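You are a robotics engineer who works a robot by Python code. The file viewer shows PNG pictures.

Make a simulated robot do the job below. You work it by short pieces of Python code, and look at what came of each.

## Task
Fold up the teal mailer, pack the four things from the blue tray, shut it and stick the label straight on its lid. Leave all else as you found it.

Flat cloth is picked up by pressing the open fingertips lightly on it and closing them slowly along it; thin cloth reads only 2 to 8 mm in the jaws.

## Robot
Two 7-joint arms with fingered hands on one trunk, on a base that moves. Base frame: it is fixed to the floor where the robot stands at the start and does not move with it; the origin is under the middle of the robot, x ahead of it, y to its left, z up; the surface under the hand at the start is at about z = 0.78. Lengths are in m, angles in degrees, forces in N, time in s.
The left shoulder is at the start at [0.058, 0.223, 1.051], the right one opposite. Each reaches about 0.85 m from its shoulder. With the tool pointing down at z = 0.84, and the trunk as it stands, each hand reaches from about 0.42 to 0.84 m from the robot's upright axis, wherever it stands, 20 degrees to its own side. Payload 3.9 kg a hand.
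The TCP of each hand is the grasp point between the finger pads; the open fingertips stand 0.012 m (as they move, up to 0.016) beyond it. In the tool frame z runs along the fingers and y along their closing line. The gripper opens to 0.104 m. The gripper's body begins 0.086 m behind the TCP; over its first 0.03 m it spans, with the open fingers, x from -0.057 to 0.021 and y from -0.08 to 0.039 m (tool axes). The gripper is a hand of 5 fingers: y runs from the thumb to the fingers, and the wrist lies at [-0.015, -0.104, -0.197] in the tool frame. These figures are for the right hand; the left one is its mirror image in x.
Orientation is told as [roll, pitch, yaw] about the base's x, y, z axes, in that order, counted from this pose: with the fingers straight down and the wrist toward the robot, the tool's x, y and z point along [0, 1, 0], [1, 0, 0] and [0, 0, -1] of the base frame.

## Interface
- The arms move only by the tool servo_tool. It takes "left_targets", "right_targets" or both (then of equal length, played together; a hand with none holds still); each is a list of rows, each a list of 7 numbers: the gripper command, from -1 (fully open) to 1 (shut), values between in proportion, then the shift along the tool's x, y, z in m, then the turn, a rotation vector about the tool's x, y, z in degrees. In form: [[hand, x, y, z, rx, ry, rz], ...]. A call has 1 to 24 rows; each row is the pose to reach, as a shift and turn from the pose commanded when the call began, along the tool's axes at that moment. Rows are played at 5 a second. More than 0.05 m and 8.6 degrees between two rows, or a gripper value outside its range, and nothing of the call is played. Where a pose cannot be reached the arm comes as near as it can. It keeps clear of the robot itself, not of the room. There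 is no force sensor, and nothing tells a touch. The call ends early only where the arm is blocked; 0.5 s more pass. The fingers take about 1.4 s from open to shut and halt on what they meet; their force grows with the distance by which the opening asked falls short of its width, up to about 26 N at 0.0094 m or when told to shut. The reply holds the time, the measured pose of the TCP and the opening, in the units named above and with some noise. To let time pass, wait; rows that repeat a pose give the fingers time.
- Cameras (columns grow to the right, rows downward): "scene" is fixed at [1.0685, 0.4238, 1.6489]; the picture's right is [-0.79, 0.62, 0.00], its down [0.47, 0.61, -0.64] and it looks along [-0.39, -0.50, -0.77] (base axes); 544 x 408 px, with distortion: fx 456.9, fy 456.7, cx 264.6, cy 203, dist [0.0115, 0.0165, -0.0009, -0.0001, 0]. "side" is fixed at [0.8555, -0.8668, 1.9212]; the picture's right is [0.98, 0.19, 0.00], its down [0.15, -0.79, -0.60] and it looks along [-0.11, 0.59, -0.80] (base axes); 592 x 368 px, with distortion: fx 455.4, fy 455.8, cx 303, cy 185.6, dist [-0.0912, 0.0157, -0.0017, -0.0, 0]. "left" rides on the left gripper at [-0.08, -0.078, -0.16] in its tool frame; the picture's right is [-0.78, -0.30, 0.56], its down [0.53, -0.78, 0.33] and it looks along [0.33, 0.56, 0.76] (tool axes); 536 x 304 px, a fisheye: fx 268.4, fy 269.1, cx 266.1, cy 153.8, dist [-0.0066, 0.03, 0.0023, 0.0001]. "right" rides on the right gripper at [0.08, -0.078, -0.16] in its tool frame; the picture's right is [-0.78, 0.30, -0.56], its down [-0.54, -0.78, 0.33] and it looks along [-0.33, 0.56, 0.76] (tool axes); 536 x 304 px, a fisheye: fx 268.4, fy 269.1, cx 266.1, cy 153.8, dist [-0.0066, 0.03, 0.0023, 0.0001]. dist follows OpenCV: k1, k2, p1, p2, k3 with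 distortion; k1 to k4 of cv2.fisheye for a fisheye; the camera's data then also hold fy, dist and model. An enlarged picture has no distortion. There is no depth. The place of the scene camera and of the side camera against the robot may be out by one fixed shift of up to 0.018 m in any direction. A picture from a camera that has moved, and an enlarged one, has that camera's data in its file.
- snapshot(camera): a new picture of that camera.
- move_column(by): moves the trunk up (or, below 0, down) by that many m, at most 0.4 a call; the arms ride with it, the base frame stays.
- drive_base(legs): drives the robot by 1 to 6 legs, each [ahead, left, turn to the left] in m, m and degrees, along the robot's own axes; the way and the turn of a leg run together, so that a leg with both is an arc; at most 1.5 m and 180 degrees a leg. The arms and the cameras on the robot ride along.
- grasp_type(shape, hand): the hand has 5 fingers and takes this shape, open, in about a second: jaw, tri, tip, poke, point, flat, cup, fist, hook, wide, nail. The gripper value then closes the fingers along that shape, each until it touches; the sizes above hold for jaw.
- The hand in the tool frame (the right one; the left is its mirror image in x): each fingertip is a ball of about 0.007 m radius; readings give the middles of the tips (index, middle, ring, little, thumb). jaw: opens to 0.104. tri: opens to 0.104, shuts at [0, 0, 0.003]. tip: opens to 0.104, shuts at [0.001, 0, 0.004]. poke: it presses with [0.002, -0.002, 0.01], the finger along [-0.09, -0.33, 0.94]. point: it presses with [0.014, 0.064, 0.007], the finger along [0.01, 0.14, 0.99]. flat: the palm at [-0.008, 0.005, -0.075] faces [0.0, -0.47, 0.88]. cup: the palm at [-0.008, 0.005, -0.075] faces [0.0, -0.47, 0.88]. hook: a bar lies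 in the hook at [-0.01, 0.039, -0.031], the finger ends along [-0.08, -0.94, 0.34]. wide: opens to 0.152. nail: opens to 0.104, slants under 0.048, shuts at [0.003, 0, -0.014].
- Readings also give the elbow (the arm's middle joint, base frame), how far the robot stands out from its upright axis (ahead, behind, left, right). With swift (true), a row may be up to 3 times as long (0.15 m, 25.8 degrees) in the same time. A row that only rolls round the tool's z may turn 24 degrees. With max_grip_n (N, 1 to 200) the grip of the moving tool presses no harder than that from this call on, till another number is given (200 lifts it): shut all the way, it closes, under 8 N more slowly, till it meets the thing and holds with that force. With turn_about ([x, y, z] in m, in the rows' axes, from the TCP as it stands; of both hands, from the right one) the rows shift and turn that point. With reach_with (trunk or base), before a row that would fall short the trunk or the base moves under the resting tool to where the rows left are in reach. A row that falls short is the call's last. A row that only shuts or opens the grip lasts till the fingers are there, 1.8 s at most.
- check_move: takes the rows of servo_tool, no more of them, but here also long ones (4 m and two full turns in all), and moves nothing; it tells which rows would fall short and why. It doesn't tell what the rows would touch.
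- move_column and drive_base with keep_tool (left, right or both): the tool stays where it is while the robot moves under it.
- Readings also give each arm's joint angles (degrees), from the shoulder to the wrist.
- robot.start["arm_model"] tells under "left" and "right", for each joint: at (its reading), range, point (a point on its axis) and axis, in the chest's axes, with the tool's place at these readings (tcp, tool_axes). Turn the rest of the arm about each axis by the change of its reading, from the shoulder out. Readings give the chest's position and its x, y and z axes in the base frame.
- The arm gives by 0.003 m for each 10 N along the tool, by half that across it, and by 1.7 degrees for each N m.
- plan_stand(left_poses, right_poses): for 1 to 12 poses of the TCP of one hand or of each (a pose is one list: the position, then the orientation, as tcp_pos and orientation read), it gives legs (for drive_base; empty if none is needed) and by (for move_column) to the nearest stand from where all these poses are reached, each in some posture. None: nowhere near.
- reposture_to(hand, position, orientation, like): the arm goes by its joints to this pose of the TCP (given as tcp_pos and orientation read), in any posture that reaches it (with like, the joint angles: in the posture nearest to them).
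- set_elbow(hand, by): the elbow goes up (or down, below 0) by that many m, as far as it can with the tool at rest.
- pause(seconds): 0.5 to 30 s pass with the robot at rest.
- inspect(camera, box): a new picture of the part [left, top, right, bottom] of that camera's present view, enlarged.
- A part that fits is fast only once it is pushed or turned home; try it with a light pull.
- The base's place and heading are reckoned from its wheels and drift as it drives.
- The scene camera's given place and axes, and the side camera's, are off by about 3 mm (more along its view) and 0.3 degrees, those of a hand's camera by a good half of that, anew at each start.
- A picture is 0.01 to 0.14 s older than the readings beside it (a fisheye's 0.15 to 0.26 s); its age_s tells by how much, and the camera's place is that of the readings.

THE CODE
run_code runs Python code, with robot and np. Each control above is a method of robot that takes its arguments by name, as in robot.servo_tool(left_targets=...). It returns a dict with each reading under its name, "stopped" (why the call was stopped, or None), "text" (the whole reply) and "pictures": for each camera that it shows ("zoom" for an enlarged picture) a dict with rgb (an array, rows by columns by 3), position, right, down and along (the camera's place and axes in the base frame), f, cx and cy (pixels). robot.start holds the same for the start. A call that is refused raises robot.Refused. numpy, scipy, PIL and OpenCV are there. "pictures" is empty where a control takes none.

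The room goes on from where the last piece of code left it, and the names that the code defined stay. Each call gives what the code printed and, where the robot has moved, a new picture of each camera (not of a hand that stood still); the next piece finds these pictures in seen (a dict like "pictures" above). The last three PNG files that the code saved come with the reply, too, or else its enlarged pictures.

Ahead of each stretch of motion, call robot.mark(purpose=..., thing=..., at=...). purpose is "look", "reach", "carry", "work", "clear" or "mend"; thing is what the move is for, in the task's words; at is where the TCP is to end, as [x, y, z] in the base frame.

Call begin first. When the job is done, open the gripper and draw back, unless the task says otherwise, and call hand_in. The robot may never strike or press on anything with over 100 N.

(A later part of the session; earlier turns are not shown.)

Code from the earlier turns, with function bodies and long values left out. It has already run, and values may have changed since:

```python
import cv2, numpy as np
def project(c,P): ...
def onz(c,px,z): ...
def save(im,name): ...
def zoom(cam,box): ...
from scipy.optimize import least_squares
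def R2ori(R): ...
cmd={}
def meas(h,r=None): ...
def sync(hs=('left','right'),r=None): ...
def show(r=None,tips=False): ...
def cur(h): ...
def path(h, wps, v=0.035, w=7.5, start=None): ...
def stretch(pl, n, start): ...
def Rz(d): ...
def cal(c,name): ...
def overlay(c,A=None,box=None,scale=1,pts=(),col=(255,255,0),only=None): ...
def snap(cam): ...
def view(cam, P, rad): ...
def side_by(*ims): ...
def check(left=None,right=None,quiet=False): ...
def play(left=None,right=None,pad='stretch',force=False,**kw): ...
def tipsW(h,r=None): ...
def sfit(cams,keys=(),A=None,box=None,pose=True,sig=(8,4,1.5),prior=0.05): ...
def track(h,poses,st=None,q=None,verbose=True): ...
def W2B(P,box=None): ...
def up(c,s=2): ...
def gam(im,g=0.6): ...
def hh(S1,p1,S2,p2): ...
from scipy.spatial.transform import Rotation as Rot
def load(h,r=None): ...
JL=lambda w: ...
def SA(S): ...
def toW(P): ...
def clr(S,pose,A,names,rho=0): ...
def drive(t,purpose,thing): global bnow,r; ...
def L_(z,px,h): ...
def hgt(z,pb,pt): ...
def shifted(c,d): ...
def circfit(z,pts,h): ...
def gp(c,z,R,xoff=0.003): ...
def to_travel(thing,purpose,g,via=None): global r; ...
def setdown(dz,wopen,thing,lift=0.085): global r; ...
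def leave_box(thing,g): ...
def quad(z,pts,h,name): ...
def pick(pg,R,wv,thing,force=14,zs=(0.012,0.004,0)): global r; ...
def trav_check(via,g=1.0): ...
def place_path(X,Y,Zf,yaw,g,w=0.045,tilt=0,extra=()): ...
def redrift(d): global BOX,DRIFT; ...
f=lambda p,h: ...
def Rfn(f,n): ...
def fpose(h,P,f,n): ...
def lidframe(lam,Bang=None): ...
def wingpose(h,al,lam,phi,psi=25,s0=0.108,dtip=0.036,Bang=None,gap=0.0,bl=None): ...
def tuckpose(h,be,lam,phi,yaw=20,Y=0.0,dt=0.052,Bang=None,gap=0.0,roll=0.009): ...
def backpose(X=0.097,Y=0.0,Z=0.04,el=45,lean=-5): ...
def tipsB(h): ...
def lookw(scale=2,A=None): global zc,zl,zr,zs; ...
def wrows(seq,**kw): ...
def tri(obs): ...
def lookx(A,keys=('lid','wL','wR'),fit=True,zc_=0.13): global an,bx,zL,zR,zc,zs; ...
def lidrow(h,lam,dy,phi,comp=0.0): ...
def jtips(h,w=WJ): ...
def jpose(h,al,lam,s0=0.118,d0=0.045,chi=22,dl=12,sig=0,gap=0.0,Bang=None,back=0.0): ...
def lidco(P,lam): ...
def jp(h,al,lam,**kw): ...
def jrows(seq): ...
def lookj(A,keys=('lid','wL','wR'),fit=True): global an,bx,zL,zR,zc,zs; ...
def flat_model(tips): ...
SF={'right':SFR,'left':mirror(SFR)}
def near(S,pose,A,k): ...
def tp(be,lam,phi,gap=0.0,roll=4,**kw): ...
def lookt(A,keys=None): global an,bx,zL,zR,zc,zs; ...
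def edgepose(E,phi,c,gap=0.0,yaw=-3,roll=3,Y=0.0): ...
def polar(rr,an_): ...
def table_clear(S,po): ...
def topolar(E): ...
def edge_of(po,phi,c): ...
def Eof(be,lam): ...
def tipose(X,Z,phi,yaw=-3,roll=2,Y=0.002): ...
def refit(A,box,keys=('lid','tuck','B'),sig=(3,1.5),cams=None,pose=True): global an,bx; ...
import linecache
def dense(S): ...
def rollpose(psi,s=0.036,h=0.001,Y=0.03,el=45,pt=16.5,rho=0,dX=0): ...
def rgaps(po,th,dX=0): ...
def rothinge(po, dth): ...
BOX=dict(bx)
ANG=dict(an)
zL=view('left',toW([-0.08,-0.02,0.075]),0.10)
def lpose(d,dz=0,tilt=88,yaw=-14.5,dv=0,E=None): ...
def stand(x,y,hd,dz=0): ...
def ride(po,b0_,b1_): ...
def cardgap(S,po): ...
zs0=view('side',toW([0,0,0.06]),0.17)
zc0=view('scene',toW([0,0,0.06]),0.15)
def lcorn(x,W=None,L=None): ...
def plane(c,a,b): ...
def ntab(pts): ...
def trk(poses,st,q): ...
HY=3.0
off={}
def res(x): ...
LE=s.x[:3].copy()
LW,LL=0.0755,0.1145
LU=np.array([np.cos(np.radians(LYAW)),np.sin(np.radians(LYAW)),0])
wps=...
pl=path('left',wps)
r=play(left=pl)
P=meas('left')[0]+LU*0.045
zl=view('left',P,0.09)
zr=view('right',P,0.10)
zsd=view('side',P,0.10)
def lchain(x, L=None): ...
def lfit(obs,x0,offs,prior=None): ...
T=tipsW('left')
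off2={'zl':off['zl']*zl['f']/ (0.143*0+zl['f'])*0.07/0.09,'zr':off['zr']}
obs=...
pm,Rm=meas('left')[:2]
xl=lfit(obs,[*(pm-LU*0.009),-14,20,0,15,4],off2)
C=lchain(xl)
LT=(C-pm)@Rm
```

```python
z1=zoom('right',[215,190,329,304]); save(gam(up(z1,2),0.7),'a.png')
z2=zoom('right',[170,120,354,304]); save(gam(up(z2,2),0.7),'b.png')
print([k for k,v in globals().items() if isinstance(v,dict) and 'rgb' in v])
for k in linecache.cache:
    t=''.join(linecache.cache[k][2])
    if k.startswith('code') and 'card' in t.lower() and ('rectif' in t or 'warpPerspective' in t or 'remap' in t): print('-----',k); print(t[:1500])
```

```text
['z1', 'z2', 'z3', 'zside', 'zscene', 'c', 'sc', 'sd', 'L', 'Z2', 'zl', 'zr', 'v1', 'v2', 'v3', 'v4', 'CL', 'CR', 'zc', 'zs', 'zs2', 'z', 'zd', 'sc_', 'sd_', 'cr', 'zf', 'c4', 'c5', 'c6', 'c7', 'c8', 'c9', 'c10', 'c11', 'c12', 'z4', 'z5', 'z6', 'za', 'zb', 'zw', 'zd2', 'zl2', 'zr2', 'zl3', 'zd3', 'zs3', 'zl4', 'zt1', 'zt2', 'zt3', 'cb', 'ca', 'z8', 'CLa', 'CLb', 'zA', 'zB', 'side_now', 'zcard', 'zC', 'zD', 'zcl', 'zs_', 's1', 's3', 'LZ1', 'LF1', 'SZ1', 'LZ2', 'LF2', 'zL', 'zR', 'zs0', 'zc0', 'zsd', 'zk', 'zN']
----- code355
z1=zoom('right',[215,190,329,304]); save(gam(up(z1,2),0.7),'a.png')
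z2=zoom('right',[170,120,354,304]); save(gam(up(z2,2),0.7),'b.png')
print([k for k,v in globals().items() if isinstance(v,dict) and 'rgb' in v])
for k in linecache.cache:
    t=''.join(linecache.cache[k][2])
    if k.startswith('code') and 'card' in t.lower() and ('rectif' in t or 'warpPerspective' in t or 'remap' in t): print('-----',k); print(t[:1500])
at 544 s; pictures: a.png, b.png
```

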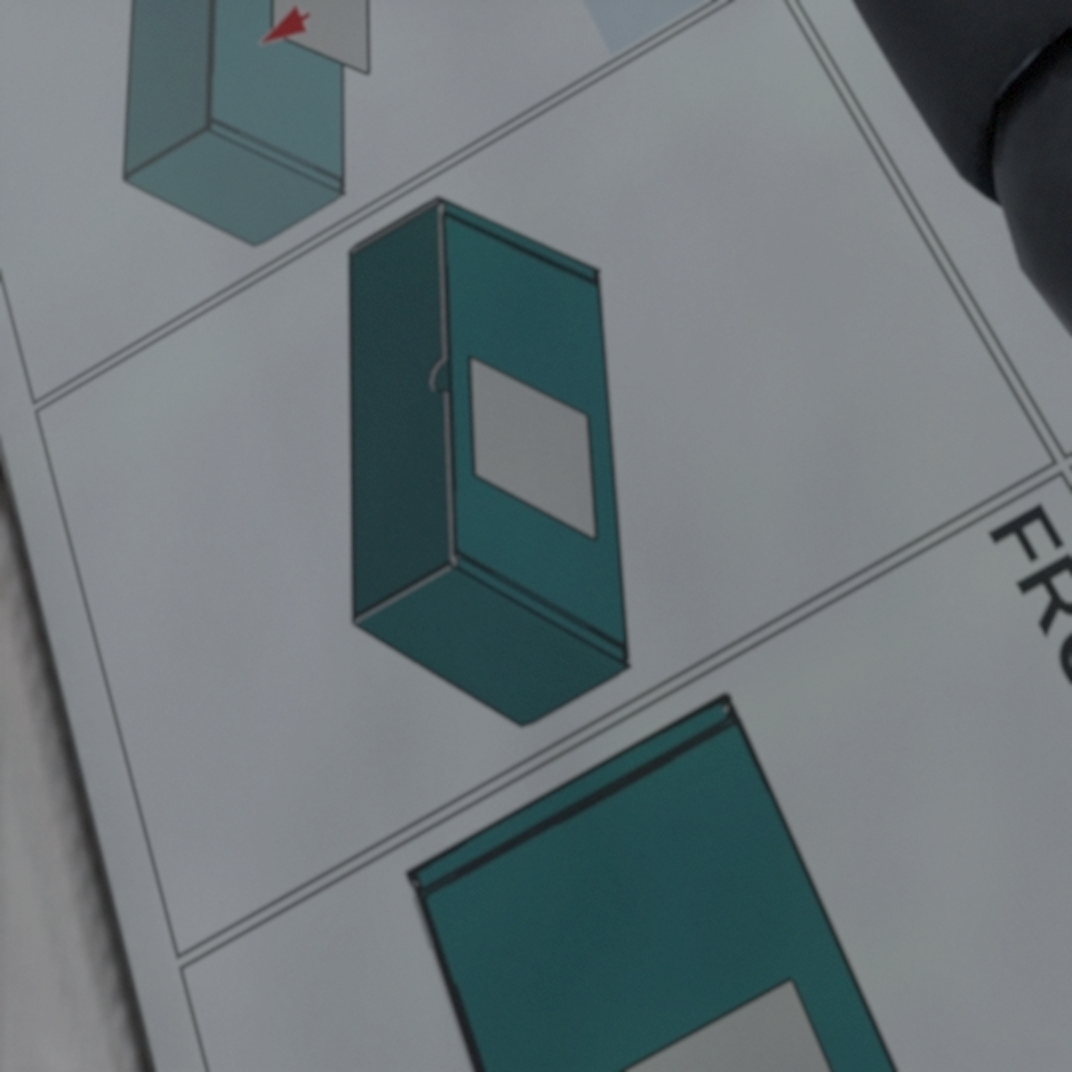

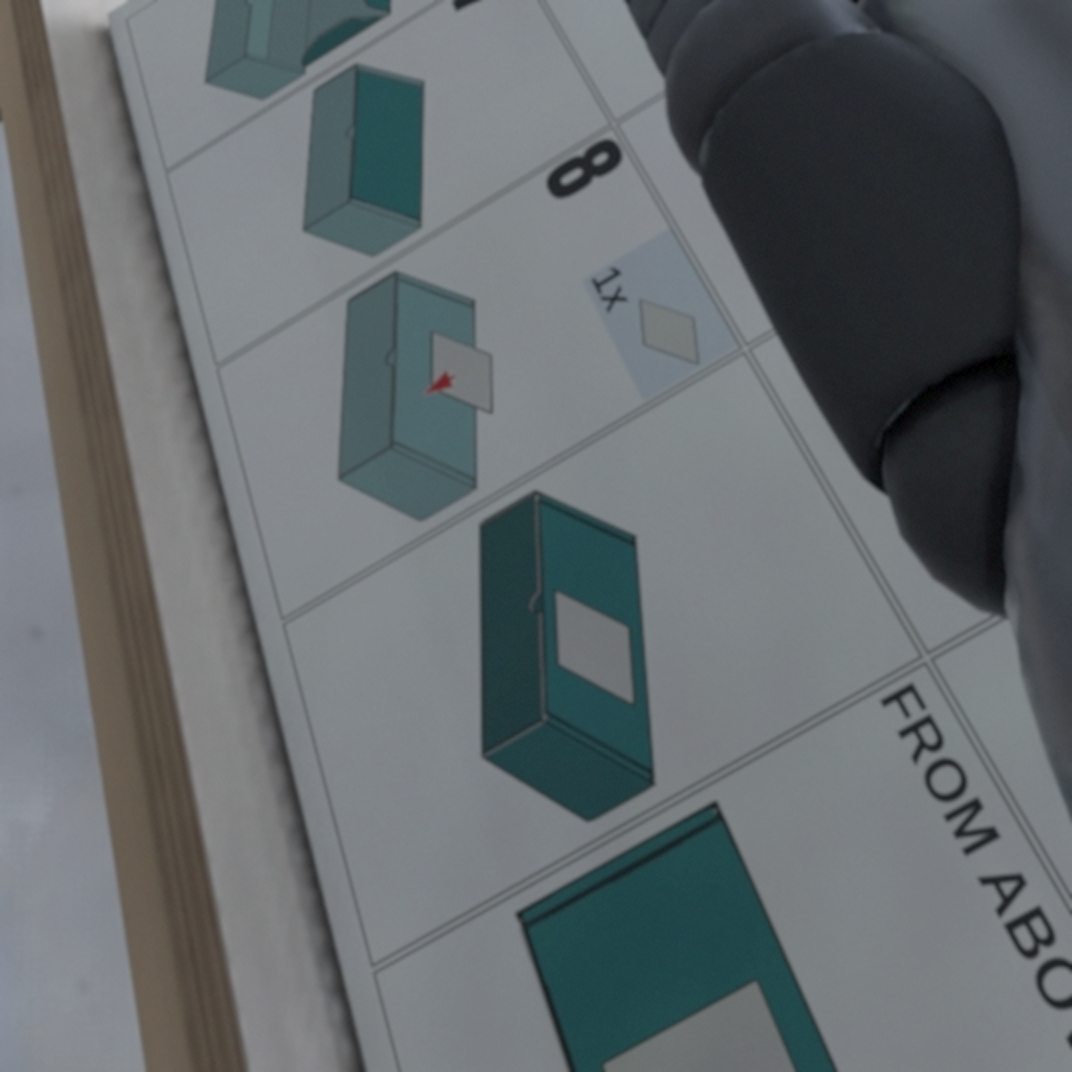

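```python
Hm=cv2.getPerspectiveTransform(np.float32([(440,199),(599,270),(629,666),(456,567)]),np.float32([(-0.081,0.121),(0.081,0.121),(0.081,-0.121),(-0.081,-0.121)]))
Q=cv2.perspectiveTransform(np.float32([[(470,355),(588,414),(596,540),(474,474)]]),Hm)[0]; print(Q.round(4),Q.mean(0))
# label frame (first segment) in the tool frame
def lframe(x): return np.array(x[:3]),Rz(x[3])@Rot.from_euler('y',x[4],degrees=True).as_matrix()@Rot.from_euler('x',x[5],degrees=True).as_matrix()
E_,Q_=lframe(xl); LFT=(Rm.T@(E_-pm),Rm.T@Q_)
def labpose(X,Y,Z,pitch,yaw=0,roll=0):
    # hand pose that puts the label's held end (middle) at box (X,Y,Z), first segment pitched down
    Q=Rz(BOX['yaw']+yaw)@Rot.from_euler('y',pitch,degrees=True).as_matrix()@Rot.from_euler('x',roll,degrees=True).as_matrix()
    R=Q@LFT[1].T; return (toW([X,Y,Z])-R@LFT[0],R,1.0)
def presspose(X,Y,Z,yaw=70,pt=22,rho=5):
    f0=np.array([np.cos(np.radians(yaw)),np.sin(np.radians(yaw)),0]); m=np.array([0,0,-1.])
    f=np.cos(np.radians(pt))*f0+np.sin(np.radians(pt))*m; n=-np.sin(np.radians(pt))*f0+np.cos(np.radians(pt))*m
    n=Rot.from_rotvec(f*np.radians(rho)).as_matrix()@n
    return fpose('right',[X,Y,Z],f,n)+(-1.0,)
qL=r['left_joint angles']; qR=r['right_joint angles']
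for b in ((0.078,-0.44,11),(0.06,-0.50,11),(0.08,-0.52,20),(0.10,-0.50,11)):
    print(b); st=stand(*b)
    track('left',[labpose(-0.06,-0.018,0.17,20),labpose(-0.052,-0.018,0.108,32),labpose(-0.12,-0.018,0.12,32)],st=st,q=qL)
    track('right',[presspose(0.04,-0.10,0.13),presspose(0.038,-0.018,0.088),presspose(-0.04,-0.018,0.088,yaw=80)],st=st,q=qR)
print(hh(JL(0.01),labpose(-0.052,-0.018,0.108,32),SF['right'],presspose(0.038,-0.018,0.088)),hh(JL(0.01),labpose(-0.052,-0.018,0.108,32),SF['right'],presspose(0.038,-0.018,0.088,yaw=90)),hh(JL(0.01),labpose(-0.052,-0.018,0.108,32),SF['right'],presspose(0.038,-0.018,0.088,yaw=105)))
print(R2ori(labpose(-0.052,-0.018,0.108,32)[1]), W2B(labpose(-0.052,-0.018,0.108,32)[0]+labpose(-0.052,-0.018,0.108,32)[1]@np.array([-0.08,-0.078,-0.16])))
```

```text
[[-0.0565  0.0218]
 [ 0.0596  0.0215]
 [ 0.0587 -0.0558]
 [-0.0583 -0.0555]] [ 0.0009 -0.017 ]
(0.078, -0.44, 11)
  e 0.000 0.0 [ 33.  -4. -82.  89.  93.  86. -99.] elb [ 0.23 -0.23  0.87] wr [ 0.33 -0.51  0.88] card 0.296
  e 0.000 0.0 [  30.   -4.  -80.   86.  101.   83. -101.] elb [ 0.21 -0.23  0.86] wr [ 0.33 -0.51  0.86] card 0.308
  e 0.000 0.0 [  24.   -1.  -84.   97.   96.   89. -108.] elb [ 0.18 -0.22  0.84] wr [ 0.26 -0.51  0.88] card 0.320
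  e 0.000 0.0 [ 22.  64. -23. 100. 106. -53. -47.] elb [ 0.27 -0.92  1.01] wr [ 0.54 -0.79  1.01] card 0.753
  e 0.000 0.0 [ 27.  52. -32. 101.  90. -49. -37.] elb [ 0.29 -0.88  0.96] wr [ 0.54 -0.71  0.97] card 0.672
  e 0.000 0.0 [ 20.  57. -29. 108.  98. -51. -46.] elb [ 0.27 -0.9   0.98] wr [ 0.5  -0.72  0.97] card 0.684
(0.06, -0.5, 11)
  e 0.000 0.0 [ 33.   5. -77.  95.  95.  81. -97.] elb [ 0.2  -0.24  0.86] wr [ 0.33 -0.51  0.88] card 0.320
  e 0.000 0.0 [  30.    4.  -76.   92.  103.   79. -100.] elb [ 0.19 -0.24  0.86] wr [ 0.33 -0.51  0.86] card 0.331
  e 0.000 0.0 [  24.    8.  -79.  104.   99.   84. -106.] elb [ 0.16 -0.23  0.84] wr [ 0.26 -0.51  0.88] card 0.344
  e 0.000 0.0 [ 33.  57. -33. 100.  96. -52. -38.] elb [ 0.29 -0.95  0.99] wr [ 0.54 -0.79  1.01] card 0.753
  e 0.000 0.0 [ 36.  45. -40.  98.  82. -48. -30.] elb [ 0.31 -0.9   0.95] wr [ 0.54 -0.71  0.97] card 0.672
  e 0.000 0.0 [ 31.  50. -39. 106.  89. -50. -38.] elb [ 0.29 -0.93  0.96] wr [ 0.5  -0.72  0.97] card 0.684
(0.08, -0.52, 20)
  e 0.000 0.0 [ 35.   3. -84.  96.  97.  80. -95.] elb [ 0.19 -0.24  0.87] wr [ 0.33 -0.51  0.88] card 0.332
  e 0.000 0.0 [ 33.   3. -83.  93. 106.  77. -98.] elb [ 0.18 -0.24  0.86] wr [ 0.33 -0.51  0.86] card 0.342
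  e 0.000 0.0 [  28.    8.  -86.  106.  101.   82. -104.] elb [ 0.15 -0.23  0.85] wr [ 0.26 -0.51  0.88] card 0.355
  e 0.000 0.0 [ 14.  73. -24. 112. 100. -36. -33.] elb [ 0.32 -1.    1.05] wr [ 0.54 -0.79  1.01] card 0.753
  e 0.000 0.0 [ 23.  56. -33. 109.  77. -40. -19.] elb [ 0.35 -0.94  0.97] wr [ 0.54 -0.71  0.97] card 0.672
  e 0.000 0.0 [ 17.  61. -32. 116.  85. -40. -29.] elb [ 0.33 -0.96  0.99] wr [ 0.5  -0.72  0.97] card 0.684
(0.1, -0.5, 11)
  e 0.000 0.0 [  32.    7.  -82.  101.   94.   86. -101.] elb [ 0.23 -0.22  0.86] wr [ 0.33 -0.51  0.88] card 0.291
  e 0.000 0.0 [  29.    7.  -80.   98.  102.   84. -102.] elb [ 0.22 -0.23  0.85] wr [ 0.33 -0.51  0.86] card 0.302
  e 0.000 0.0 [  23.   10.  -85.  109.   96.   89. -108.] elb [ 0.19 -0.22  0.84] wr [ 0.26 -0.51  0.88] card 0.316
  e 0.000 0.0 [ 27.  62. -32. 109.  96. -46. -34.] elb [ 0.3  -0.98  1.01] wr [ 0.54 -0.79  1.01] card 0.753
  e 0.000 0.0 [ 31.  49. -39. 107.  78. -45. -24.] elb [ 0.33 -0.92  0.95] wr [ 0.54 -0.71  0.97] card 0.672
  e 0.000 0.0 [ 26.  54. -39. 114.  85. -46. -33.] elb [ 0.31 -0.95  0.96] wr [ 0.5  -0.72  0.97] card 0.684
12 37 44
[ 18.753  -66.4735  -1.0527] [-0.1905 -0.148   0.0839]
at 544 s; pictures: none, as the robot has not moved
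```

```python
c=cal(snap('scene'),'scene')
for nm,u in (('leg a',(171,88)),('leg b',(133,81)),('leg c',(88,52)),('board',(270,56)),('board2',(318,15)),('block',(303,62)),('block2',(326,48)),('leg d',(373,53)),('leg e',(318,12))): print(nm,onz(c,np.array(u),0).round(2))
F=onz(c,np.array((171,88)),0)
for z_ in (0.4,0.45,0.5,0.6,0.7,0.8): print(z_,np.round(project(c,np.array([F[0],F[1],z_])),0))
z1=zoom('scene',[90,0,400,130]); save(gam(up(z1,2),0.7),'a.png')
```

```text
leg a [ 0.13 -1.68  0.  ]
leg b [ 0.27 -1.88  0.  ]
leg c [ 0.35 -2.33  0.  ]
board [-0.54 -1.58  0.  ]
board2 [-1.13 -1.77  0.  ]
block [-0.66 -1.4   0.  ]
block2 [-0.88 -1.43  0.  ]
leg d [-1.08 -1.2   0.  ]
leg e [-1.15 -1.8   0.  ]
0.4 [159.  24.]
0.45 [157.  15.]
0.5 [155.   5.]
0.6 [151. -15.]
0.7 [147. -36.]
0.8 [143. -60.]
at 544 s; pictures: a.png
```

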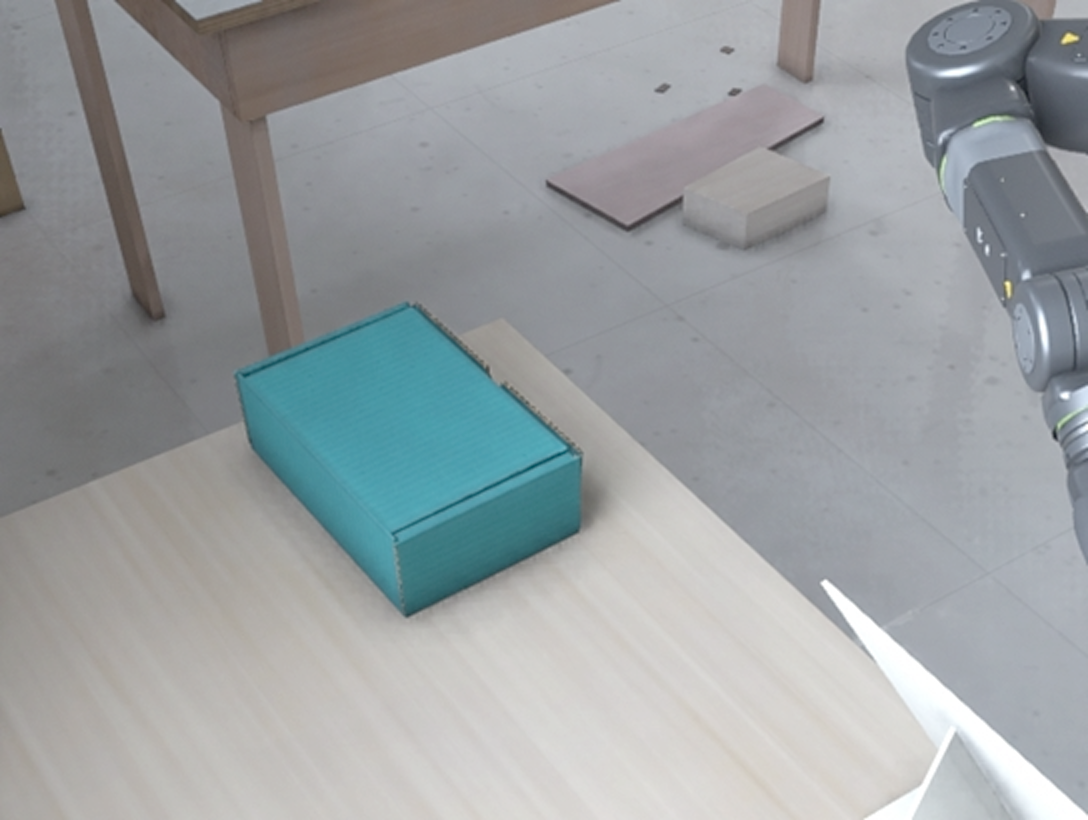

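```python
print([onz(c,np.array((150,8)),z_).round(2).tolist() for z_ in (0.6,0.7,0.8)])
BS2=(0.06,-0.46,11.0); bN=np.array(r['robot x, y, heading'])
Rc=Rz(bN[2]-BS2[2])@labpose(0,0,0,14)[1]
pC=(np.array([bN[0],bN[1],0])+Rz(bN[2])@np.array([0.385,0.15,0.98]),Rz(-6)@Rc,1.0)
SL=np.vstack([SA(JL(0.01)),np.c_[LT.reshape(-1,3),np.full(8,0.003)]])
pl=path('left',[pC+(0.03,)]); trk(pl[1::2]+pl[-1:],r,r['left_joint angles'])
g1=[cardgap(SL,q) for q in pl]; g2=[cardgap(SL,ride(pC,bN,bN*(1-t)+np.array(BS2)*t)) for t in np.linspace(0,1,13)]; g3=[cardgap(SF['right'],ride(cmd['right'],bN,bN*(1-t)+np.array(BS2)*t)) for t in np.linspace(0,1,7)]
g4=[hh(SL,q,SF['right'],cmd['right']) for q in pl]; print(g1,g2,g3,g4,check(pl))
```

```text
[[0.24, -1.49, 0.6], [0.32, -1.3, 0.7], [0.4, -1.12, 0.8]]
  e 0.000 0.0 [ 32.  73. -80. 119.  90.  79. -44.] elb [-0.01  0.76  1.04] wr [0.17 0.59 0.87] card 0.302 ntab 184
  e 0.000 0.0 [ 31.  67. -81. 125.  91.  81. -57.] elb [0.   0.75 1.01] wr [0.16 0.53 0.88] card 0.291 ntab 182
  e 0.000 0.0 [ 29.  59. -82. 129.  90.  83. -70.] elb [0.02 0.73 0.98] wr [0.16 0.47 0.89] card 0.290 ntab 162
  e 0.000 0.0 [ 28.  49. -83. 131.  88.  85. -83.] elb [0.04 0.7  0.94] wr [0.15 0.41 0.89] card 0.296 ntab 156
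  e 0.000 0.0 [ 28.  49. -83. 131.  88.  85. -83.] elb [0.04 0.7  0.94] wr [0.15 0.41 0.89] card 0.296 ntab 156
Traceback (most recent call last):
  File "code358", line 8, in <module>
    g4=[hh(SL,q,SF['right'],cmd['right']) for q in pl]; print(g1,g2,g3,g4,check(pl))
        ~~^^^^^^^^^^^^^^^^^^^^^^^^^^^^^^^
  File "code120", line 3, in hh
    C1,r1=world_spheres(S1,p1); C2,r2=world_spheres(S2,p2); return round(float((np.linalg.norm(C1[:,None]-C2[None],axis=2)-r1[:,None]-r2[None]).min())*1000)
          ~~~~~~~~~~~~~^^^^^^^
  File "code120", line 1, in world_spheres
    def world_spheres(S,pose): return np.array([s[0] for s in S])@pose[1].T+pose[0],np.array([s[1] for s in S])
                                      ~~~~~~~~~~~~~~~~~~~~~~~~~~~^~~~~~~~~~
ValueError: matmul: Input operand 1 has a mismatch in its core dimension 0, with gufunc signature (n?,k),(k,m?)->(n?,m?) (size 3 is different from 73)
at 544 s; pictures: none, as the robot has not moved
```

```python
def world_spheres(S,pose):
    S=SA(S); return S[:,:3]@pose[1].T+pose[0],S[:,3]
g4=[hh(SL,q,SF['right'],cmd['right']) for q in pl]; print(g1,g2,g3,g4)
assert min(g1+g2+g3)>42 and min(g4)>40
robot.mark(purpose='carry',thing='label',at=[float(x) for x in pl[-1][0]])
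r=play(left=pl); show(r)
drive(BS2,'carry','label'); print(r['left_fingertips'])
```

```text
[131, 114, 101, 92, 88, 91, 95, 95] [95, 86, 80, 73, 67, 60, 54, 47, 42, 74, 124, 177, 232] [75, 61, 84, 164, 268, 376, 486] [358, 334, 310, 285, 260, 235, 211, 187]
Traceback (most recent call last):
  File "code359", line 4, in <module>
    assert min(g1+g2+g3)>42 and min(g4)>40
           ^^^^^^^^^^^^^^^^^^^^^^^^^^^^^^^
AssertionError
at 544 s; pictures: none, as the robot has not moved
```

```python
BS2=(0.055,-0.46,11.0)
pC=(np.array([bN[0],bN[1],0])+Rz(bN[2])@np.array([0.378,0.15,0.995]),Rz(-6)@Rc,1.0)
pl=path('left',[pC+(0.03,)]); trk(pl[-1:],r,r['left_joint angles'])
g2=[cardgap(SL,ride(pC,bN,bN*(1-t)+np.array(BS2)*t)) for t in np.linspace(0,1,13)]; print(g2); assert min(g2)>50
robot.mark(purpose='carry',thing='label',at=[float(x) for x in pl[-1][0]])
r=play(left=pl); show(r)
drive(BS2,'carry','label'); print(r['left_fingertips'])
```

```text
e 0.000 0.0 [ 28.  49. -82. 134.  88.  84. -86.] elb [0.04 0.7  0.94] wr [0.14 0.41 0.91] card 0.308 ntab 155
[108, 100, 94, 88, 82, 75, 69, 63, 59, 85, 131, 182, 236]
t 546.0 stopped None base [0.0019, 0.2197, 10.2] chest [-0.0115, 0.2196, 1.1472]
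  left [0.3481 0.4332 0.9969] [13.3, -84.2, -2.5] w 0.0 d(mm) [ 0.7 -1.1  1.9] da 0.4 q [ 30  50 -84 135  89  86 -86] elb [0.05 0.7  0.94]
  right [0.4074 0.1298 0.9385] [6.8, -27.2, 57.6] w 0.0 d(mm) [-2.6 -3.1  0.6] da 0.1 q [ 22  73 -29 132  80 -29  -3] elb [ 0.17 -0.29  1.05]
leg [-0.073 -0.678  0.8  ]
t 550.0 stopped None base [0.0609, -0.4575, 11.4] chest [0.051, -0.4596, 1.1471]
  left [ 0.4043 -0.2392  0.9972] [13.1, -84.2, -1.2] w 0.0 d(mm) [0. 0. 0.] da 0.0 q [ 30  50 -84 135  89  86 -86] elb [0.1  0.02 0.95]
  right [ 0.4712 -0.5391  0.9383] [6.9, -27.1, 58.8] w 0.0 d(mm) [0. 0. 0.] da 0.0 q [ 22  73 -29 132  80 -29  -3] elb [ 0.24 -0.96  1.05]
[[-0.0092, 0.0029, 0.0042], [0.0073, 0.0038, 0.0042], [0.0249, -0.0044, -0.0659], [0.0371, -0.0059, -0.0709], [-0.0005, -0.0066, 0.0023]]
at 550 s; pictures: scene, right, left, side
```

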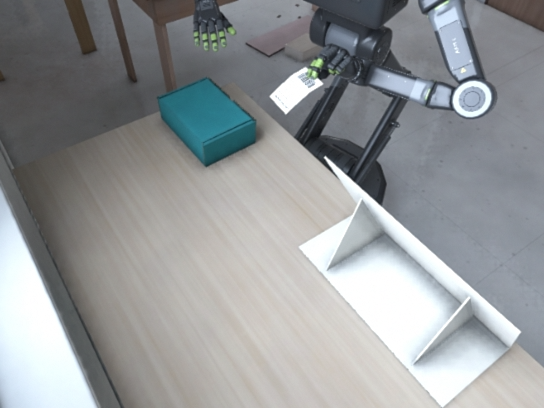

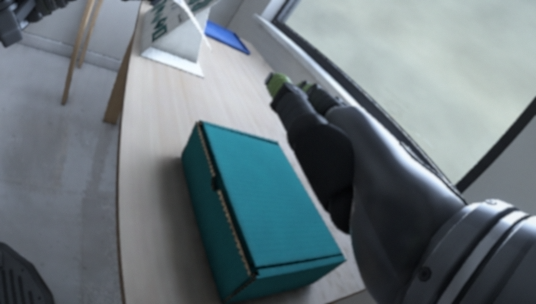

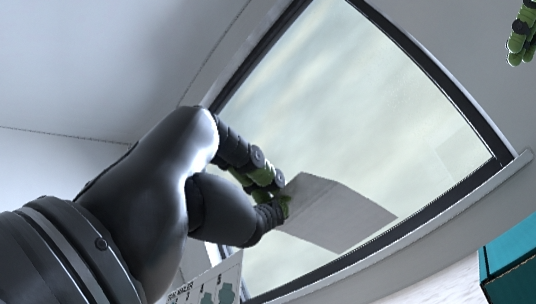

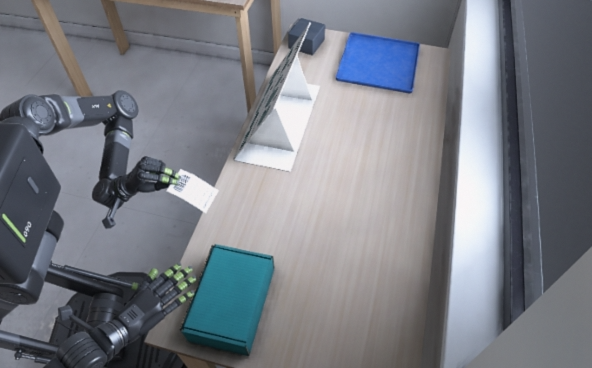

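```python
ANG.update(lid=88.5,B=91.5,tuck=90)
zs=view('side',toW([0,0,0.06]),0.17); zc=view('scene',toW([0,0,0.06]),0.15); zR=view('right',toW([0,0,0.06]),0.16)
b1,_a=sfit([zs,zc],keys=(),A=ANG,sig=(3,1.5)); b2,_a=sfit([zR],keys=(),A=ANG,box=b1,sig=(8,4,1.5))
on=('lid','F','B')
save(gam(overlay(zR,A=ANG,box=b2,scale=2,only=on),0.7),'a.png')
TL=tipsW('left'); TR=tipsW('right')
z1=view('scene',TL[0]+[0.03,0,-0.02],0.09); z2=view('side',TL[0]+[0.03,0,-0.02],0.09); z3=view('scene',TR[1],0.08); z4=view('side',TR[1],0.08)
def dots(c,P,s=2):
    im=np.ascontiguousarray(up(c,s)).copy()
    for p in P:
        u=(np.array(project(c,p))+0.5)*s-0.5; cv2.circle(im,(int(round(u[0])),int(round(u[1]))),3,(255,0,0),-1)
    return im
pm,Rm=meas('left')[:2]; LW_=(LT@Rm.T+pm).reshape(-1,3)
save(side_by(dots(z1,np.vstack([TL[:2],LW_]),1),dots(z2,np.vstack([TL[:2],LW_]),1)),'b.png'); save(side_by(dots(z3,TR,1),dots(z4,TR,1)),'c.png')
```

```text
sfit [ 0.5917 -0.4491  0.7802] -1.7 {} cost 782
sfit [ 0.5921 -0.4466  0.7802] -1.32 {} cost 1127
at 550 s; pictures: a.png, b.png, c.png
```

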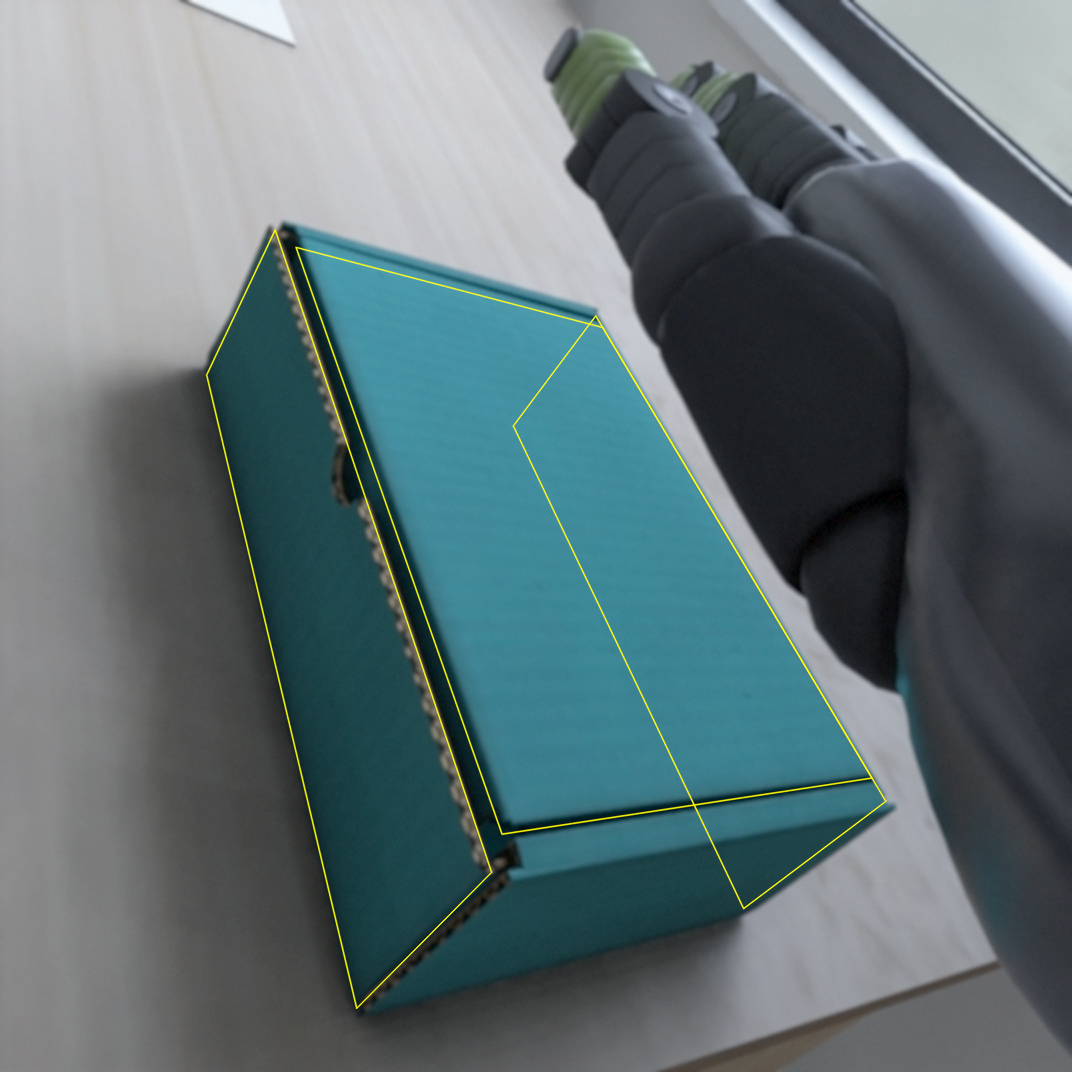

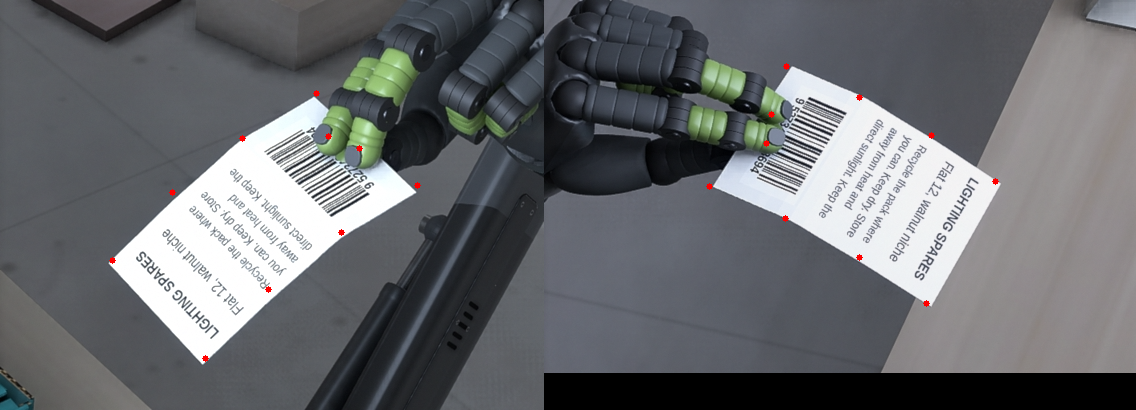

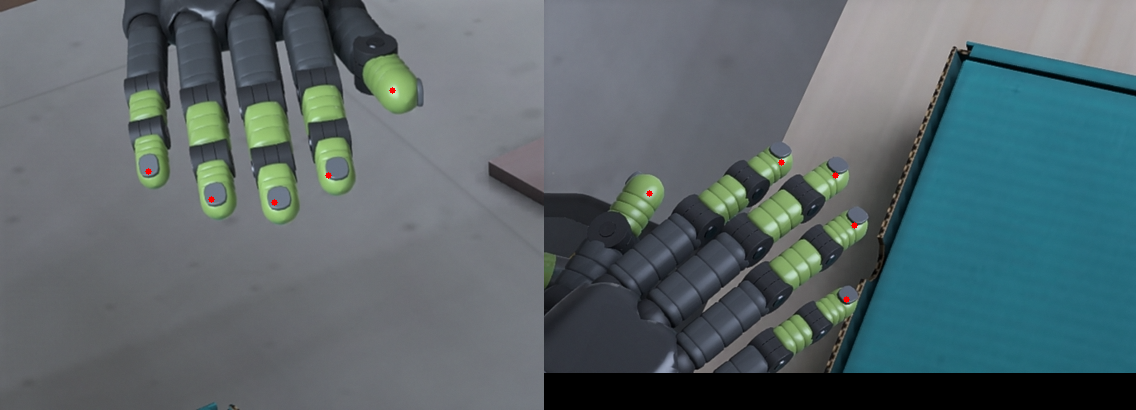

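```python
BOX={'p':np.array([0.5917,-0.4485,0.7802]),'yaw':-1.7}; Rb=Rz(BOX['yaw']); sync()
YL=-0.017; ZL=0.0798
lay=[(-0.040,0.1475,18),(-0.040,0.1355,18),(-0.0464,ZL+0.0472,22),(-0.0494,ZL+0.0377,26),(-0.050,ZL+0.0296,30),(-0.0502,ZL+0.0255,33)]
for X,Z,p in lay:
    q=labpose(X,YL,Z,p); print((X,round(Z,4),p),clr(JL(0.0),q,ANG,('lid','F')),table_clear(JL(0.0),q),near(JL(0.0),q,ANG,'F')[:1],R2ori(q[1]).round(0))
RW0=presspose(0.045,-0.105,0.125,yaw=92)
plL=path('left',[labpose(-0.085,0.06,0.185,16)+(0.035,),labpose(-0.05,YL+0.005,0.16,18)+(0.03,),labpose(-0.040,YL,0.149,18)+(0.015,)])
plR=path('right',[presspose(0.02,-0.12,0.17,yaw=85)+(0.04,),RW0+(0.02,)],w=8.2)
n=max(len(plL),len(plR)); A_=stretch(plL,n,cur('left')); B_=stretch(plR,n,cur('right'))
print(n,[hh(SL,a,SF['right'],b) for a,b in zip(A_,B_)],[cardgap(SL,a) for a in A_],[clr(SF['right'],b,ANG,('lid','oR')) for b in B_[-3:]],check(A_,B_))
track('left',A_[3::3]+A_[-1:]); track('right',B_[3::3]+B_[-1:]+[presspose(0.038,YL,0.088,yaw=92)])
print(hh(SL,labpose(-0.0502,YL,ZL+0.0255,33),SF['right'],presspose(0.04,YL,0.088,yaw=92)),hh(JL(0.01),labpose(-0.0502,YL,ZL+0.0255,33),SF['right'],presspose(0.04,YL,0.088,yaw=92)))
```

```text
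(-0.04, 0.1475, 18) {'lid': 27, 'F': 25, 'tab': 29} 42 [([-0.001, -0.04, -0.06], 25)] [ 18. -80.   0.]
(-0.04, 0.1355, 18) {'lid': 17, 'F': 14, 'tab': 17} 32 [([-0.001, -0.04, -0.06], 14)] [ 18. -80.   0.]
(-0.0464, 0.127, 22) {'lid': 14, 'F': 12, 'tab': 23} 43 [([-0.001, -0.034, -0.047], 12)] [ 18. -76.  -0.]
(-0.0494, 0.1175, 26) {'lid': 8, 'F': 8, 'tab': 27} 49 [([-0.0, -0.028, -0.035], 8)] [ 18. -72.  -1.]
(-0.05, 0.1094, 30) {'lid': 3, 'F': 2, 'tab': 34} 51 [([-0.0, -0.028, -0.035], 2)] [ 19. -68.  -1.]
(-0.0502, 0.1053, 33) {'lid': 1, 'F': 0, 'tab': 41} 55 [([-0.0, -0.028, -0.035], 0)] [ 19. -65.  -1.]
11 [172, 162, 152, 143, 132, 122, 111, 83, 55, 48, 42] [254, 275, 296, 319, 341, 364, 389, 412, 435, 437, 440] [{'lid': 60, 'oR': 59, 'tab': 138}, {'lid': 49, 'oR': 49, 'tab': 127}, {'lid': 38, 'oR': 38, 'tab': 117}] True
  e 0.000 0.0 [ 34.  24. -82. 116.  93.  86. -96.] elb [ 0.18 -0.09  0.88] wr [ 0.27 -0.38  0.89] card 0.265
  e 0.000 0.0 [ 36.   8. -82.  97.  94.  86. -96.] elb [ 0.22 -0.17  0.87] wr [ 0.32 -0.46  0.88] card 0.273
  e 0.000 0.0 [ 37.  -2. -82.  83.  95.  86. -92.] elb [ 0.23 -0.23  0.87] wr [ 0.35 -0.51  0.86] card 0.302
  e 0.000 0.0 [ 37.  -3. -82.  81.  95.  86. -90.] elb [ 0.23 -0.23  0.87] wr [ 0.35 -0.51  0.85] card 0.304
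  e 0.000 0.0 [ 24.  65. -20. 108. 110. -56. -44.] elb [ 0.26 -0.94  1.02] wr [ 0.51 -0.78  1.06] card 0.749
  e 0.000 0.0 [ 37.  58. -25.  87. 112. -76. -60.] elb [ 0.3  -0.91  1.01] wr [ 0.58 -0.82  1.05] card 0.776
  e 0.000 0.0 [ 44.  50. -29.  73. 109. -82. -69.] elb [ 0.33 -0.88  0.99] wr [ 0.63 -0.81  1.02] card 0.775
  e 0.000 0.0 [ 46.  47. -30.  68. 108. -84. -72.] elb [ 0.34 -0.87  0.99] wr [ 0.64 -0.81  1.01] card 0.773
  e 0.000 0.0 [ 45.  39. -34.  72. 102. -75. -67.] elb [ 0.35 -0.83  0.96] wr [ 0.64 -0.72  0.97] card 0.687
16 39
at 550 s; pictures: scene, side
```

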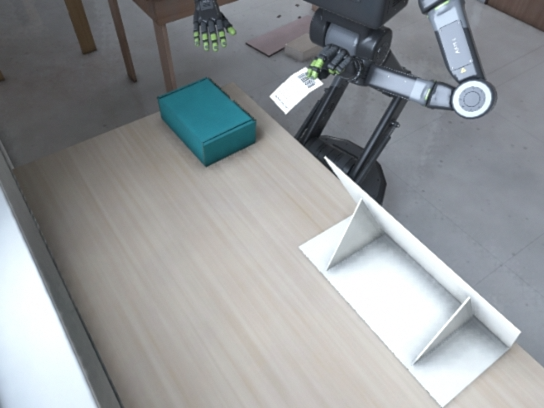

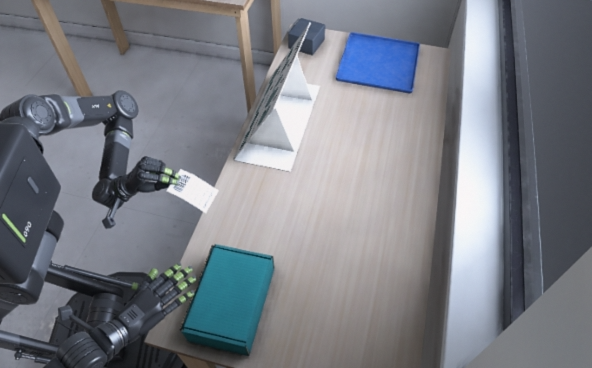

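```python
robot.mark(purpose='carry',thing='label',at=[float(x) for x in A_[-1][0]])
r=play(left=A_,right=B_); show(r); print(r['left_fingertips'])
def lablook():
    global zs,zc,zL,zR
    P=toW([0.0,YL,0.09]); zs=view('side',P,0.10); zc=view('scene',P,0.10); zL=view('left',P,0.08); zR=view('right',P,0.09)
    tgt=toW(np.array([[x,YL+y,ZL] for x,y in ((-0.0565,LW/2),(0.058,LW/2),(0.058,-LW/2),(-0.0565,-LW/2))]))
    save(dots(zs,tgt),'a.png'); save(dots(zc,tgt),'b.png'); save(gam(side_by(dots(zL,tgt,1),dots(zR,tgt,1)),0.7),'c.png')
lablook()
```

```text
t 553.4 stopped None base [0.0609, -0.4574, 11.4] chest [0.0525, -0.4625, 1.1482]
  left [ 0.5579 -0.4627  0.9236] [17.1, -80.5, 1.0] w 0.0 d(mm) [ 0.1  2.6 -1.7] da 0.3 q [ 38  -2 -84  82  96  88 -90] elb [ 0.24 -0.23  0.88]
  right [ 0.6153 -0.6504  0.8542] [4.6, -17.5, 87.0] w 0.0 d(mm) [-1.  -1.9 -0.6] da 0.3 q [ 47  49 -34  70 110 -81 -72] elb [ 0.34 -0.88  1.  ]
[[-0.0092, 0.0029, 0.0042], [0.0073, 0.0038, 0.0042], [0.0249, -0.0044, -0.0659], [0.0371, -0.0059, -0.0709], [-0.0005, -0.0066, 0.0023]]
at 553 s; pictures: scene, right, left, side, a.png, b.png, c.png
```

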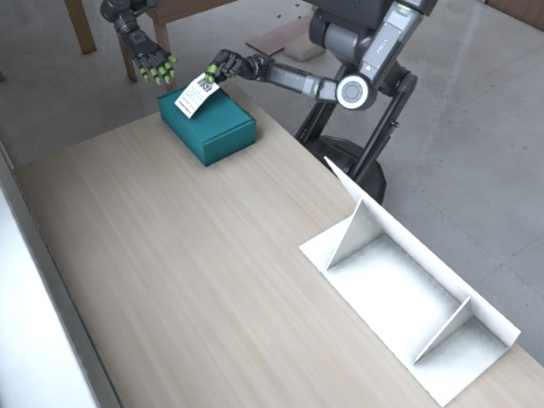

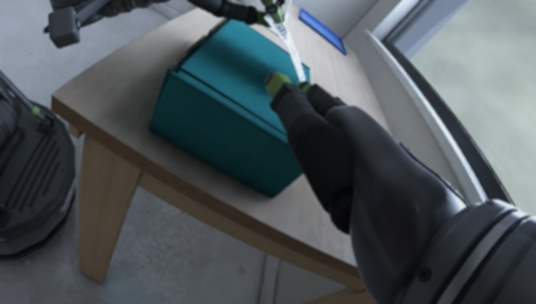

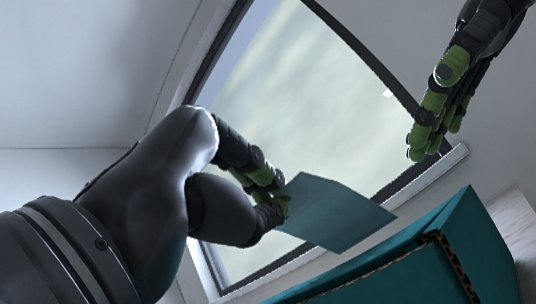

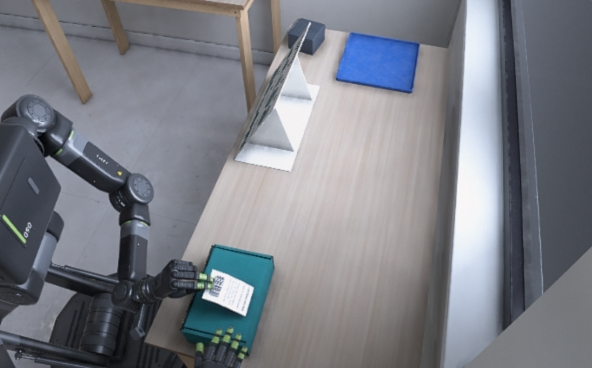

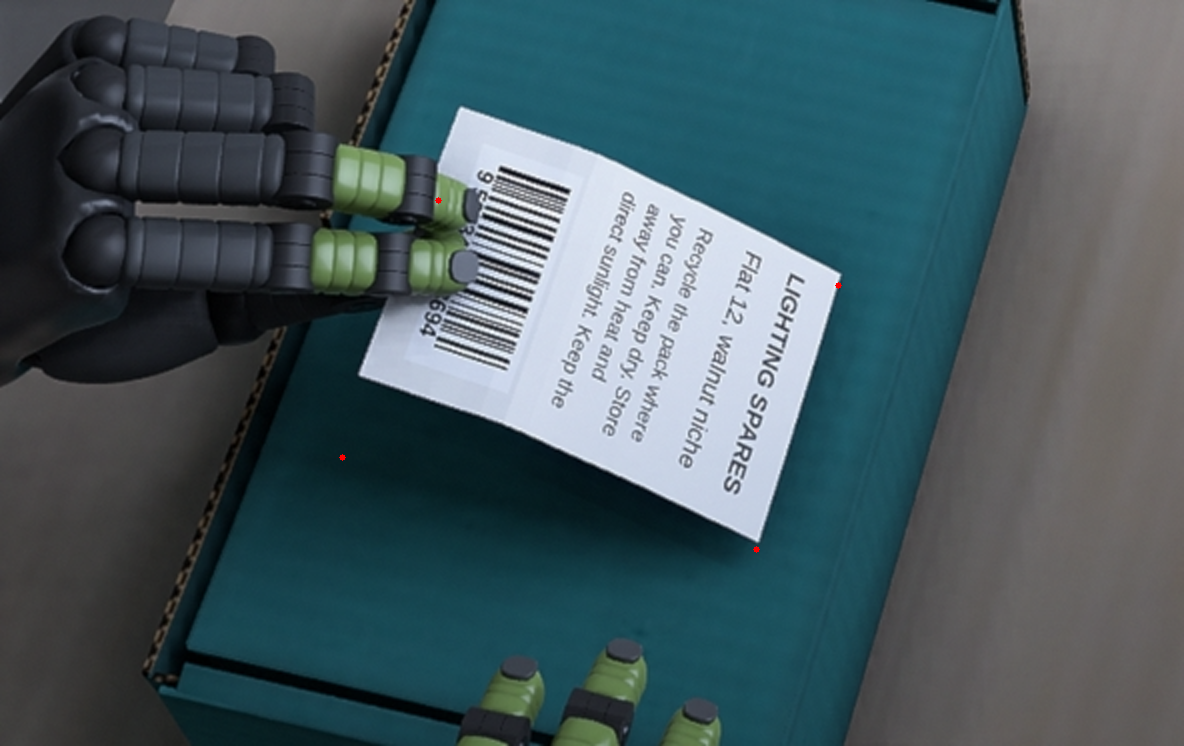

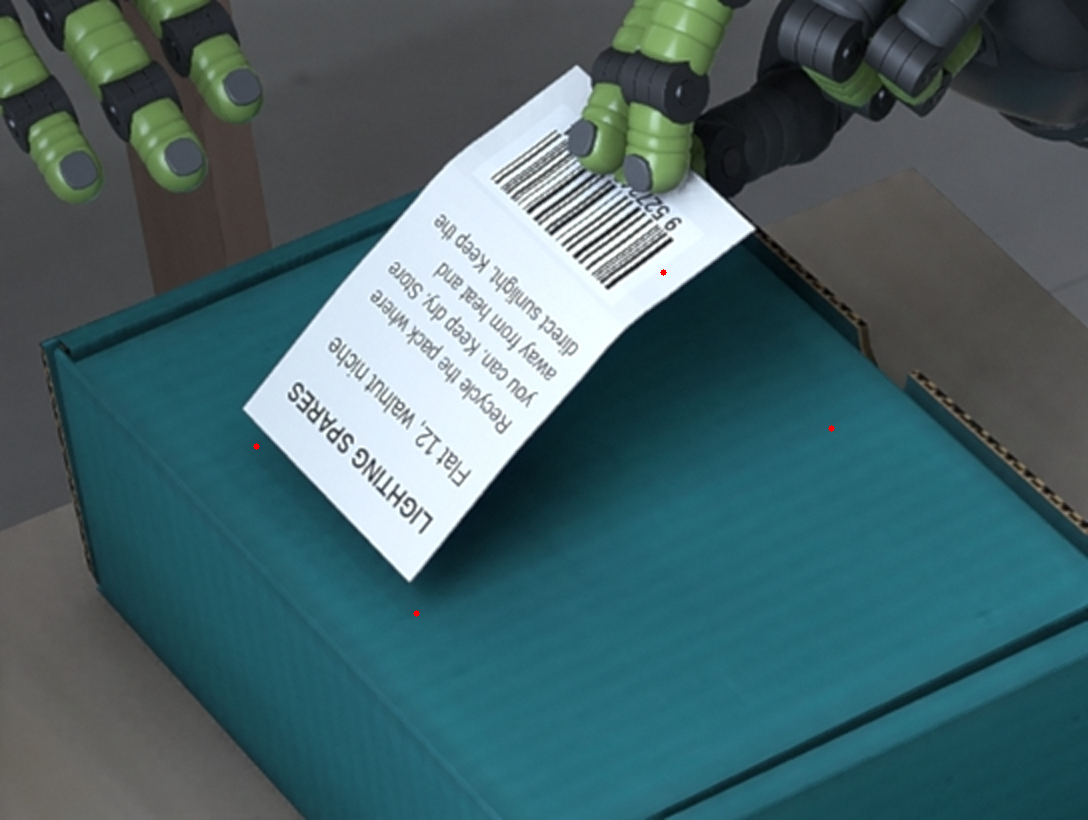

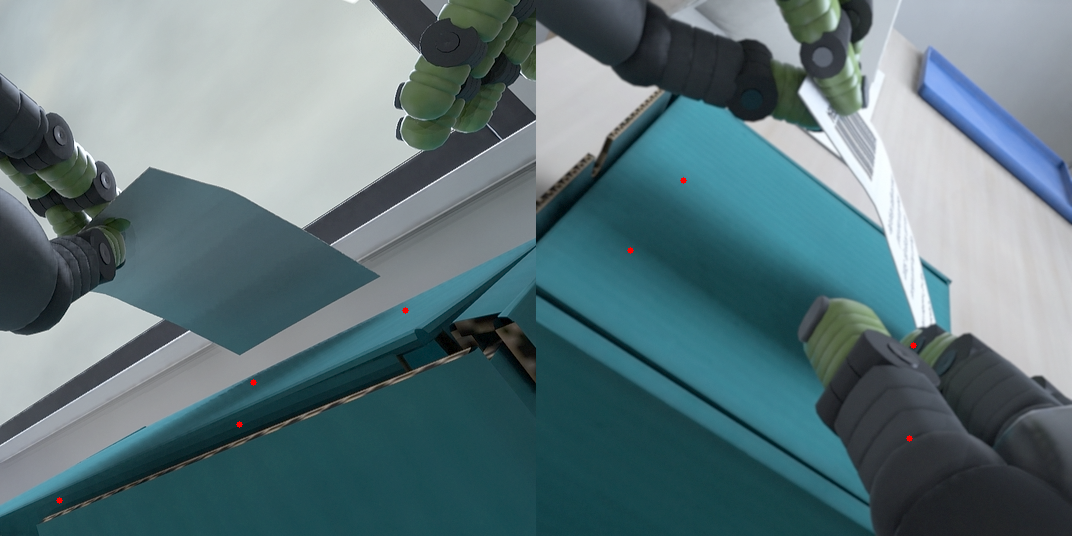

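```python
def ang(a,b): 
    d=np.array(b)-np.array(a); return round(float(np.degrees(np.arctan2(d[1],d[0]))),2)
cs_=[(841,274),(759,542),(461,107),(359,376)]; cc_=[(410,582),(243,409),(755,231),(577,66)]
PP=np.array([W2B(tri([(zs,np.array(a)/2),(zc,np.array(b)/2)])) for a,b in zip(cs_,cc_)]); print(PP.round(4))
print('far edge',ang(PP[1],PP[0])-90,'near edge',ang(PP[3],PP[2])-90,'left side',ang(PP[2],PP[0]),'right side',ang(PP[3],PP[1]))
zz=BOX['p'][2]-0.0027+ZL
print(toW([0,0,ZL]))
def edgefit(c,A_b,B_b,half=0.004,mode='dark',n=40):
    # refine a straight line on the lid plane by sampling across it
    g=cv2.GaussianBlur(c['rgb'].astype(np.float32).mean(2),(0,0),0.7); A_b=np.array(A_b,float); B_b=np.array(B_b,float); d=B_b-A_b; d/=np.linalg.norm(d); m=np.array([-d[1],d[0],0]); ss=np.linspace(-half,half,41); pts=[]
    for t in np.linspace(0,1,n):
        P=A_b+(B_b-A_b)*t; uv=np.array([project(c,toW(P+m*s_)) for s_ in ss],np.float32)
        if uv.min()<1 or uv[:,0].max()>g.shape[1]-2 or uv[:,1].max()>g.shape[0]-2: continue
        v=cv2.remap(g,uv[None,:,0],uv[None,:,1],cv2.INTER_LINEAR)[0]
        w=-v if mode=='dark' else np.abs(np.gradient(v)); i=int(np.argmax(w)); lo,hi=max(0,i-3),min(41,i+4); ww=w[lo:hi]-w[lo:hi].min()+1e-6
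        pts.append((t*np.linalg.norm(B_b-A_b),(ss[lo:hi]*ww).sum()/ww.sum()))
    pts=np.array(pts); k=np.polyfit(pts[:,0],pts[:,1],1)
    for _ in range(2):
        e=pts[:,1]-np.polyval(k,pts[:,0]); ok=abs(e)<max(2*e.std(),1e-4); k=np.polyfit(pts[ok,0],pts[ok,1],1)
    return round(float(np.degrees(np.arctan(k[0]))),2),round(float(np.polyval(k,pts[:,0].mean())),4),round(float(e[ok].std()),5)
ZS0=view('side',toW([0,0,0.06]),0.17); ZC0=view('scene',toW([0,0,0.06]),0.15)
for nm,c_ in (('side',ZS0),('scene',ZC0),('side0',zs0),('scene0',zc0)):
    print(nm,'left gap',edgefit(c_,(-0.065,0.112,ZL),(0.065,0.112,ZL)),'right gap',edgefit(c_,(-0.065,-0.112,ZL),(0.065 if nm.endswith('0') else 0.0,-0.112,ZL)))
```

```text
[[ 0.0591  0.0205  0.0887]
 [ 0.0596 -0.0562  0.09  ]
 [-0.0399  0.0213  0.1435]
 [-0.0395 -0.0557  0.1451]]
far edge 0.4099999999999966 near edge 0.2600000000000051 left side -0.45 right side -0.29
[ 0.5917 -0.4485  0.8573]
side left gap (-0.42, -0.0001, 0.00012) right gap (-0.26, -0.0017, 0.00011)
scene left gap (0.07, 0.0005, 7e-05) right gap (-2.79, 0.0006, 0.00236)
side0 left gap (-0.42, -0.0001, 0.00012) right gap (-0.24, -0.0018, 6e-05)
scene0 left gap (0.07, 0.0005, 6e-05) right gap (0.38, -0.0, 0.0001)
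at 553 s; pictures: 2051_zoom.png, 2053_zoom.png
```

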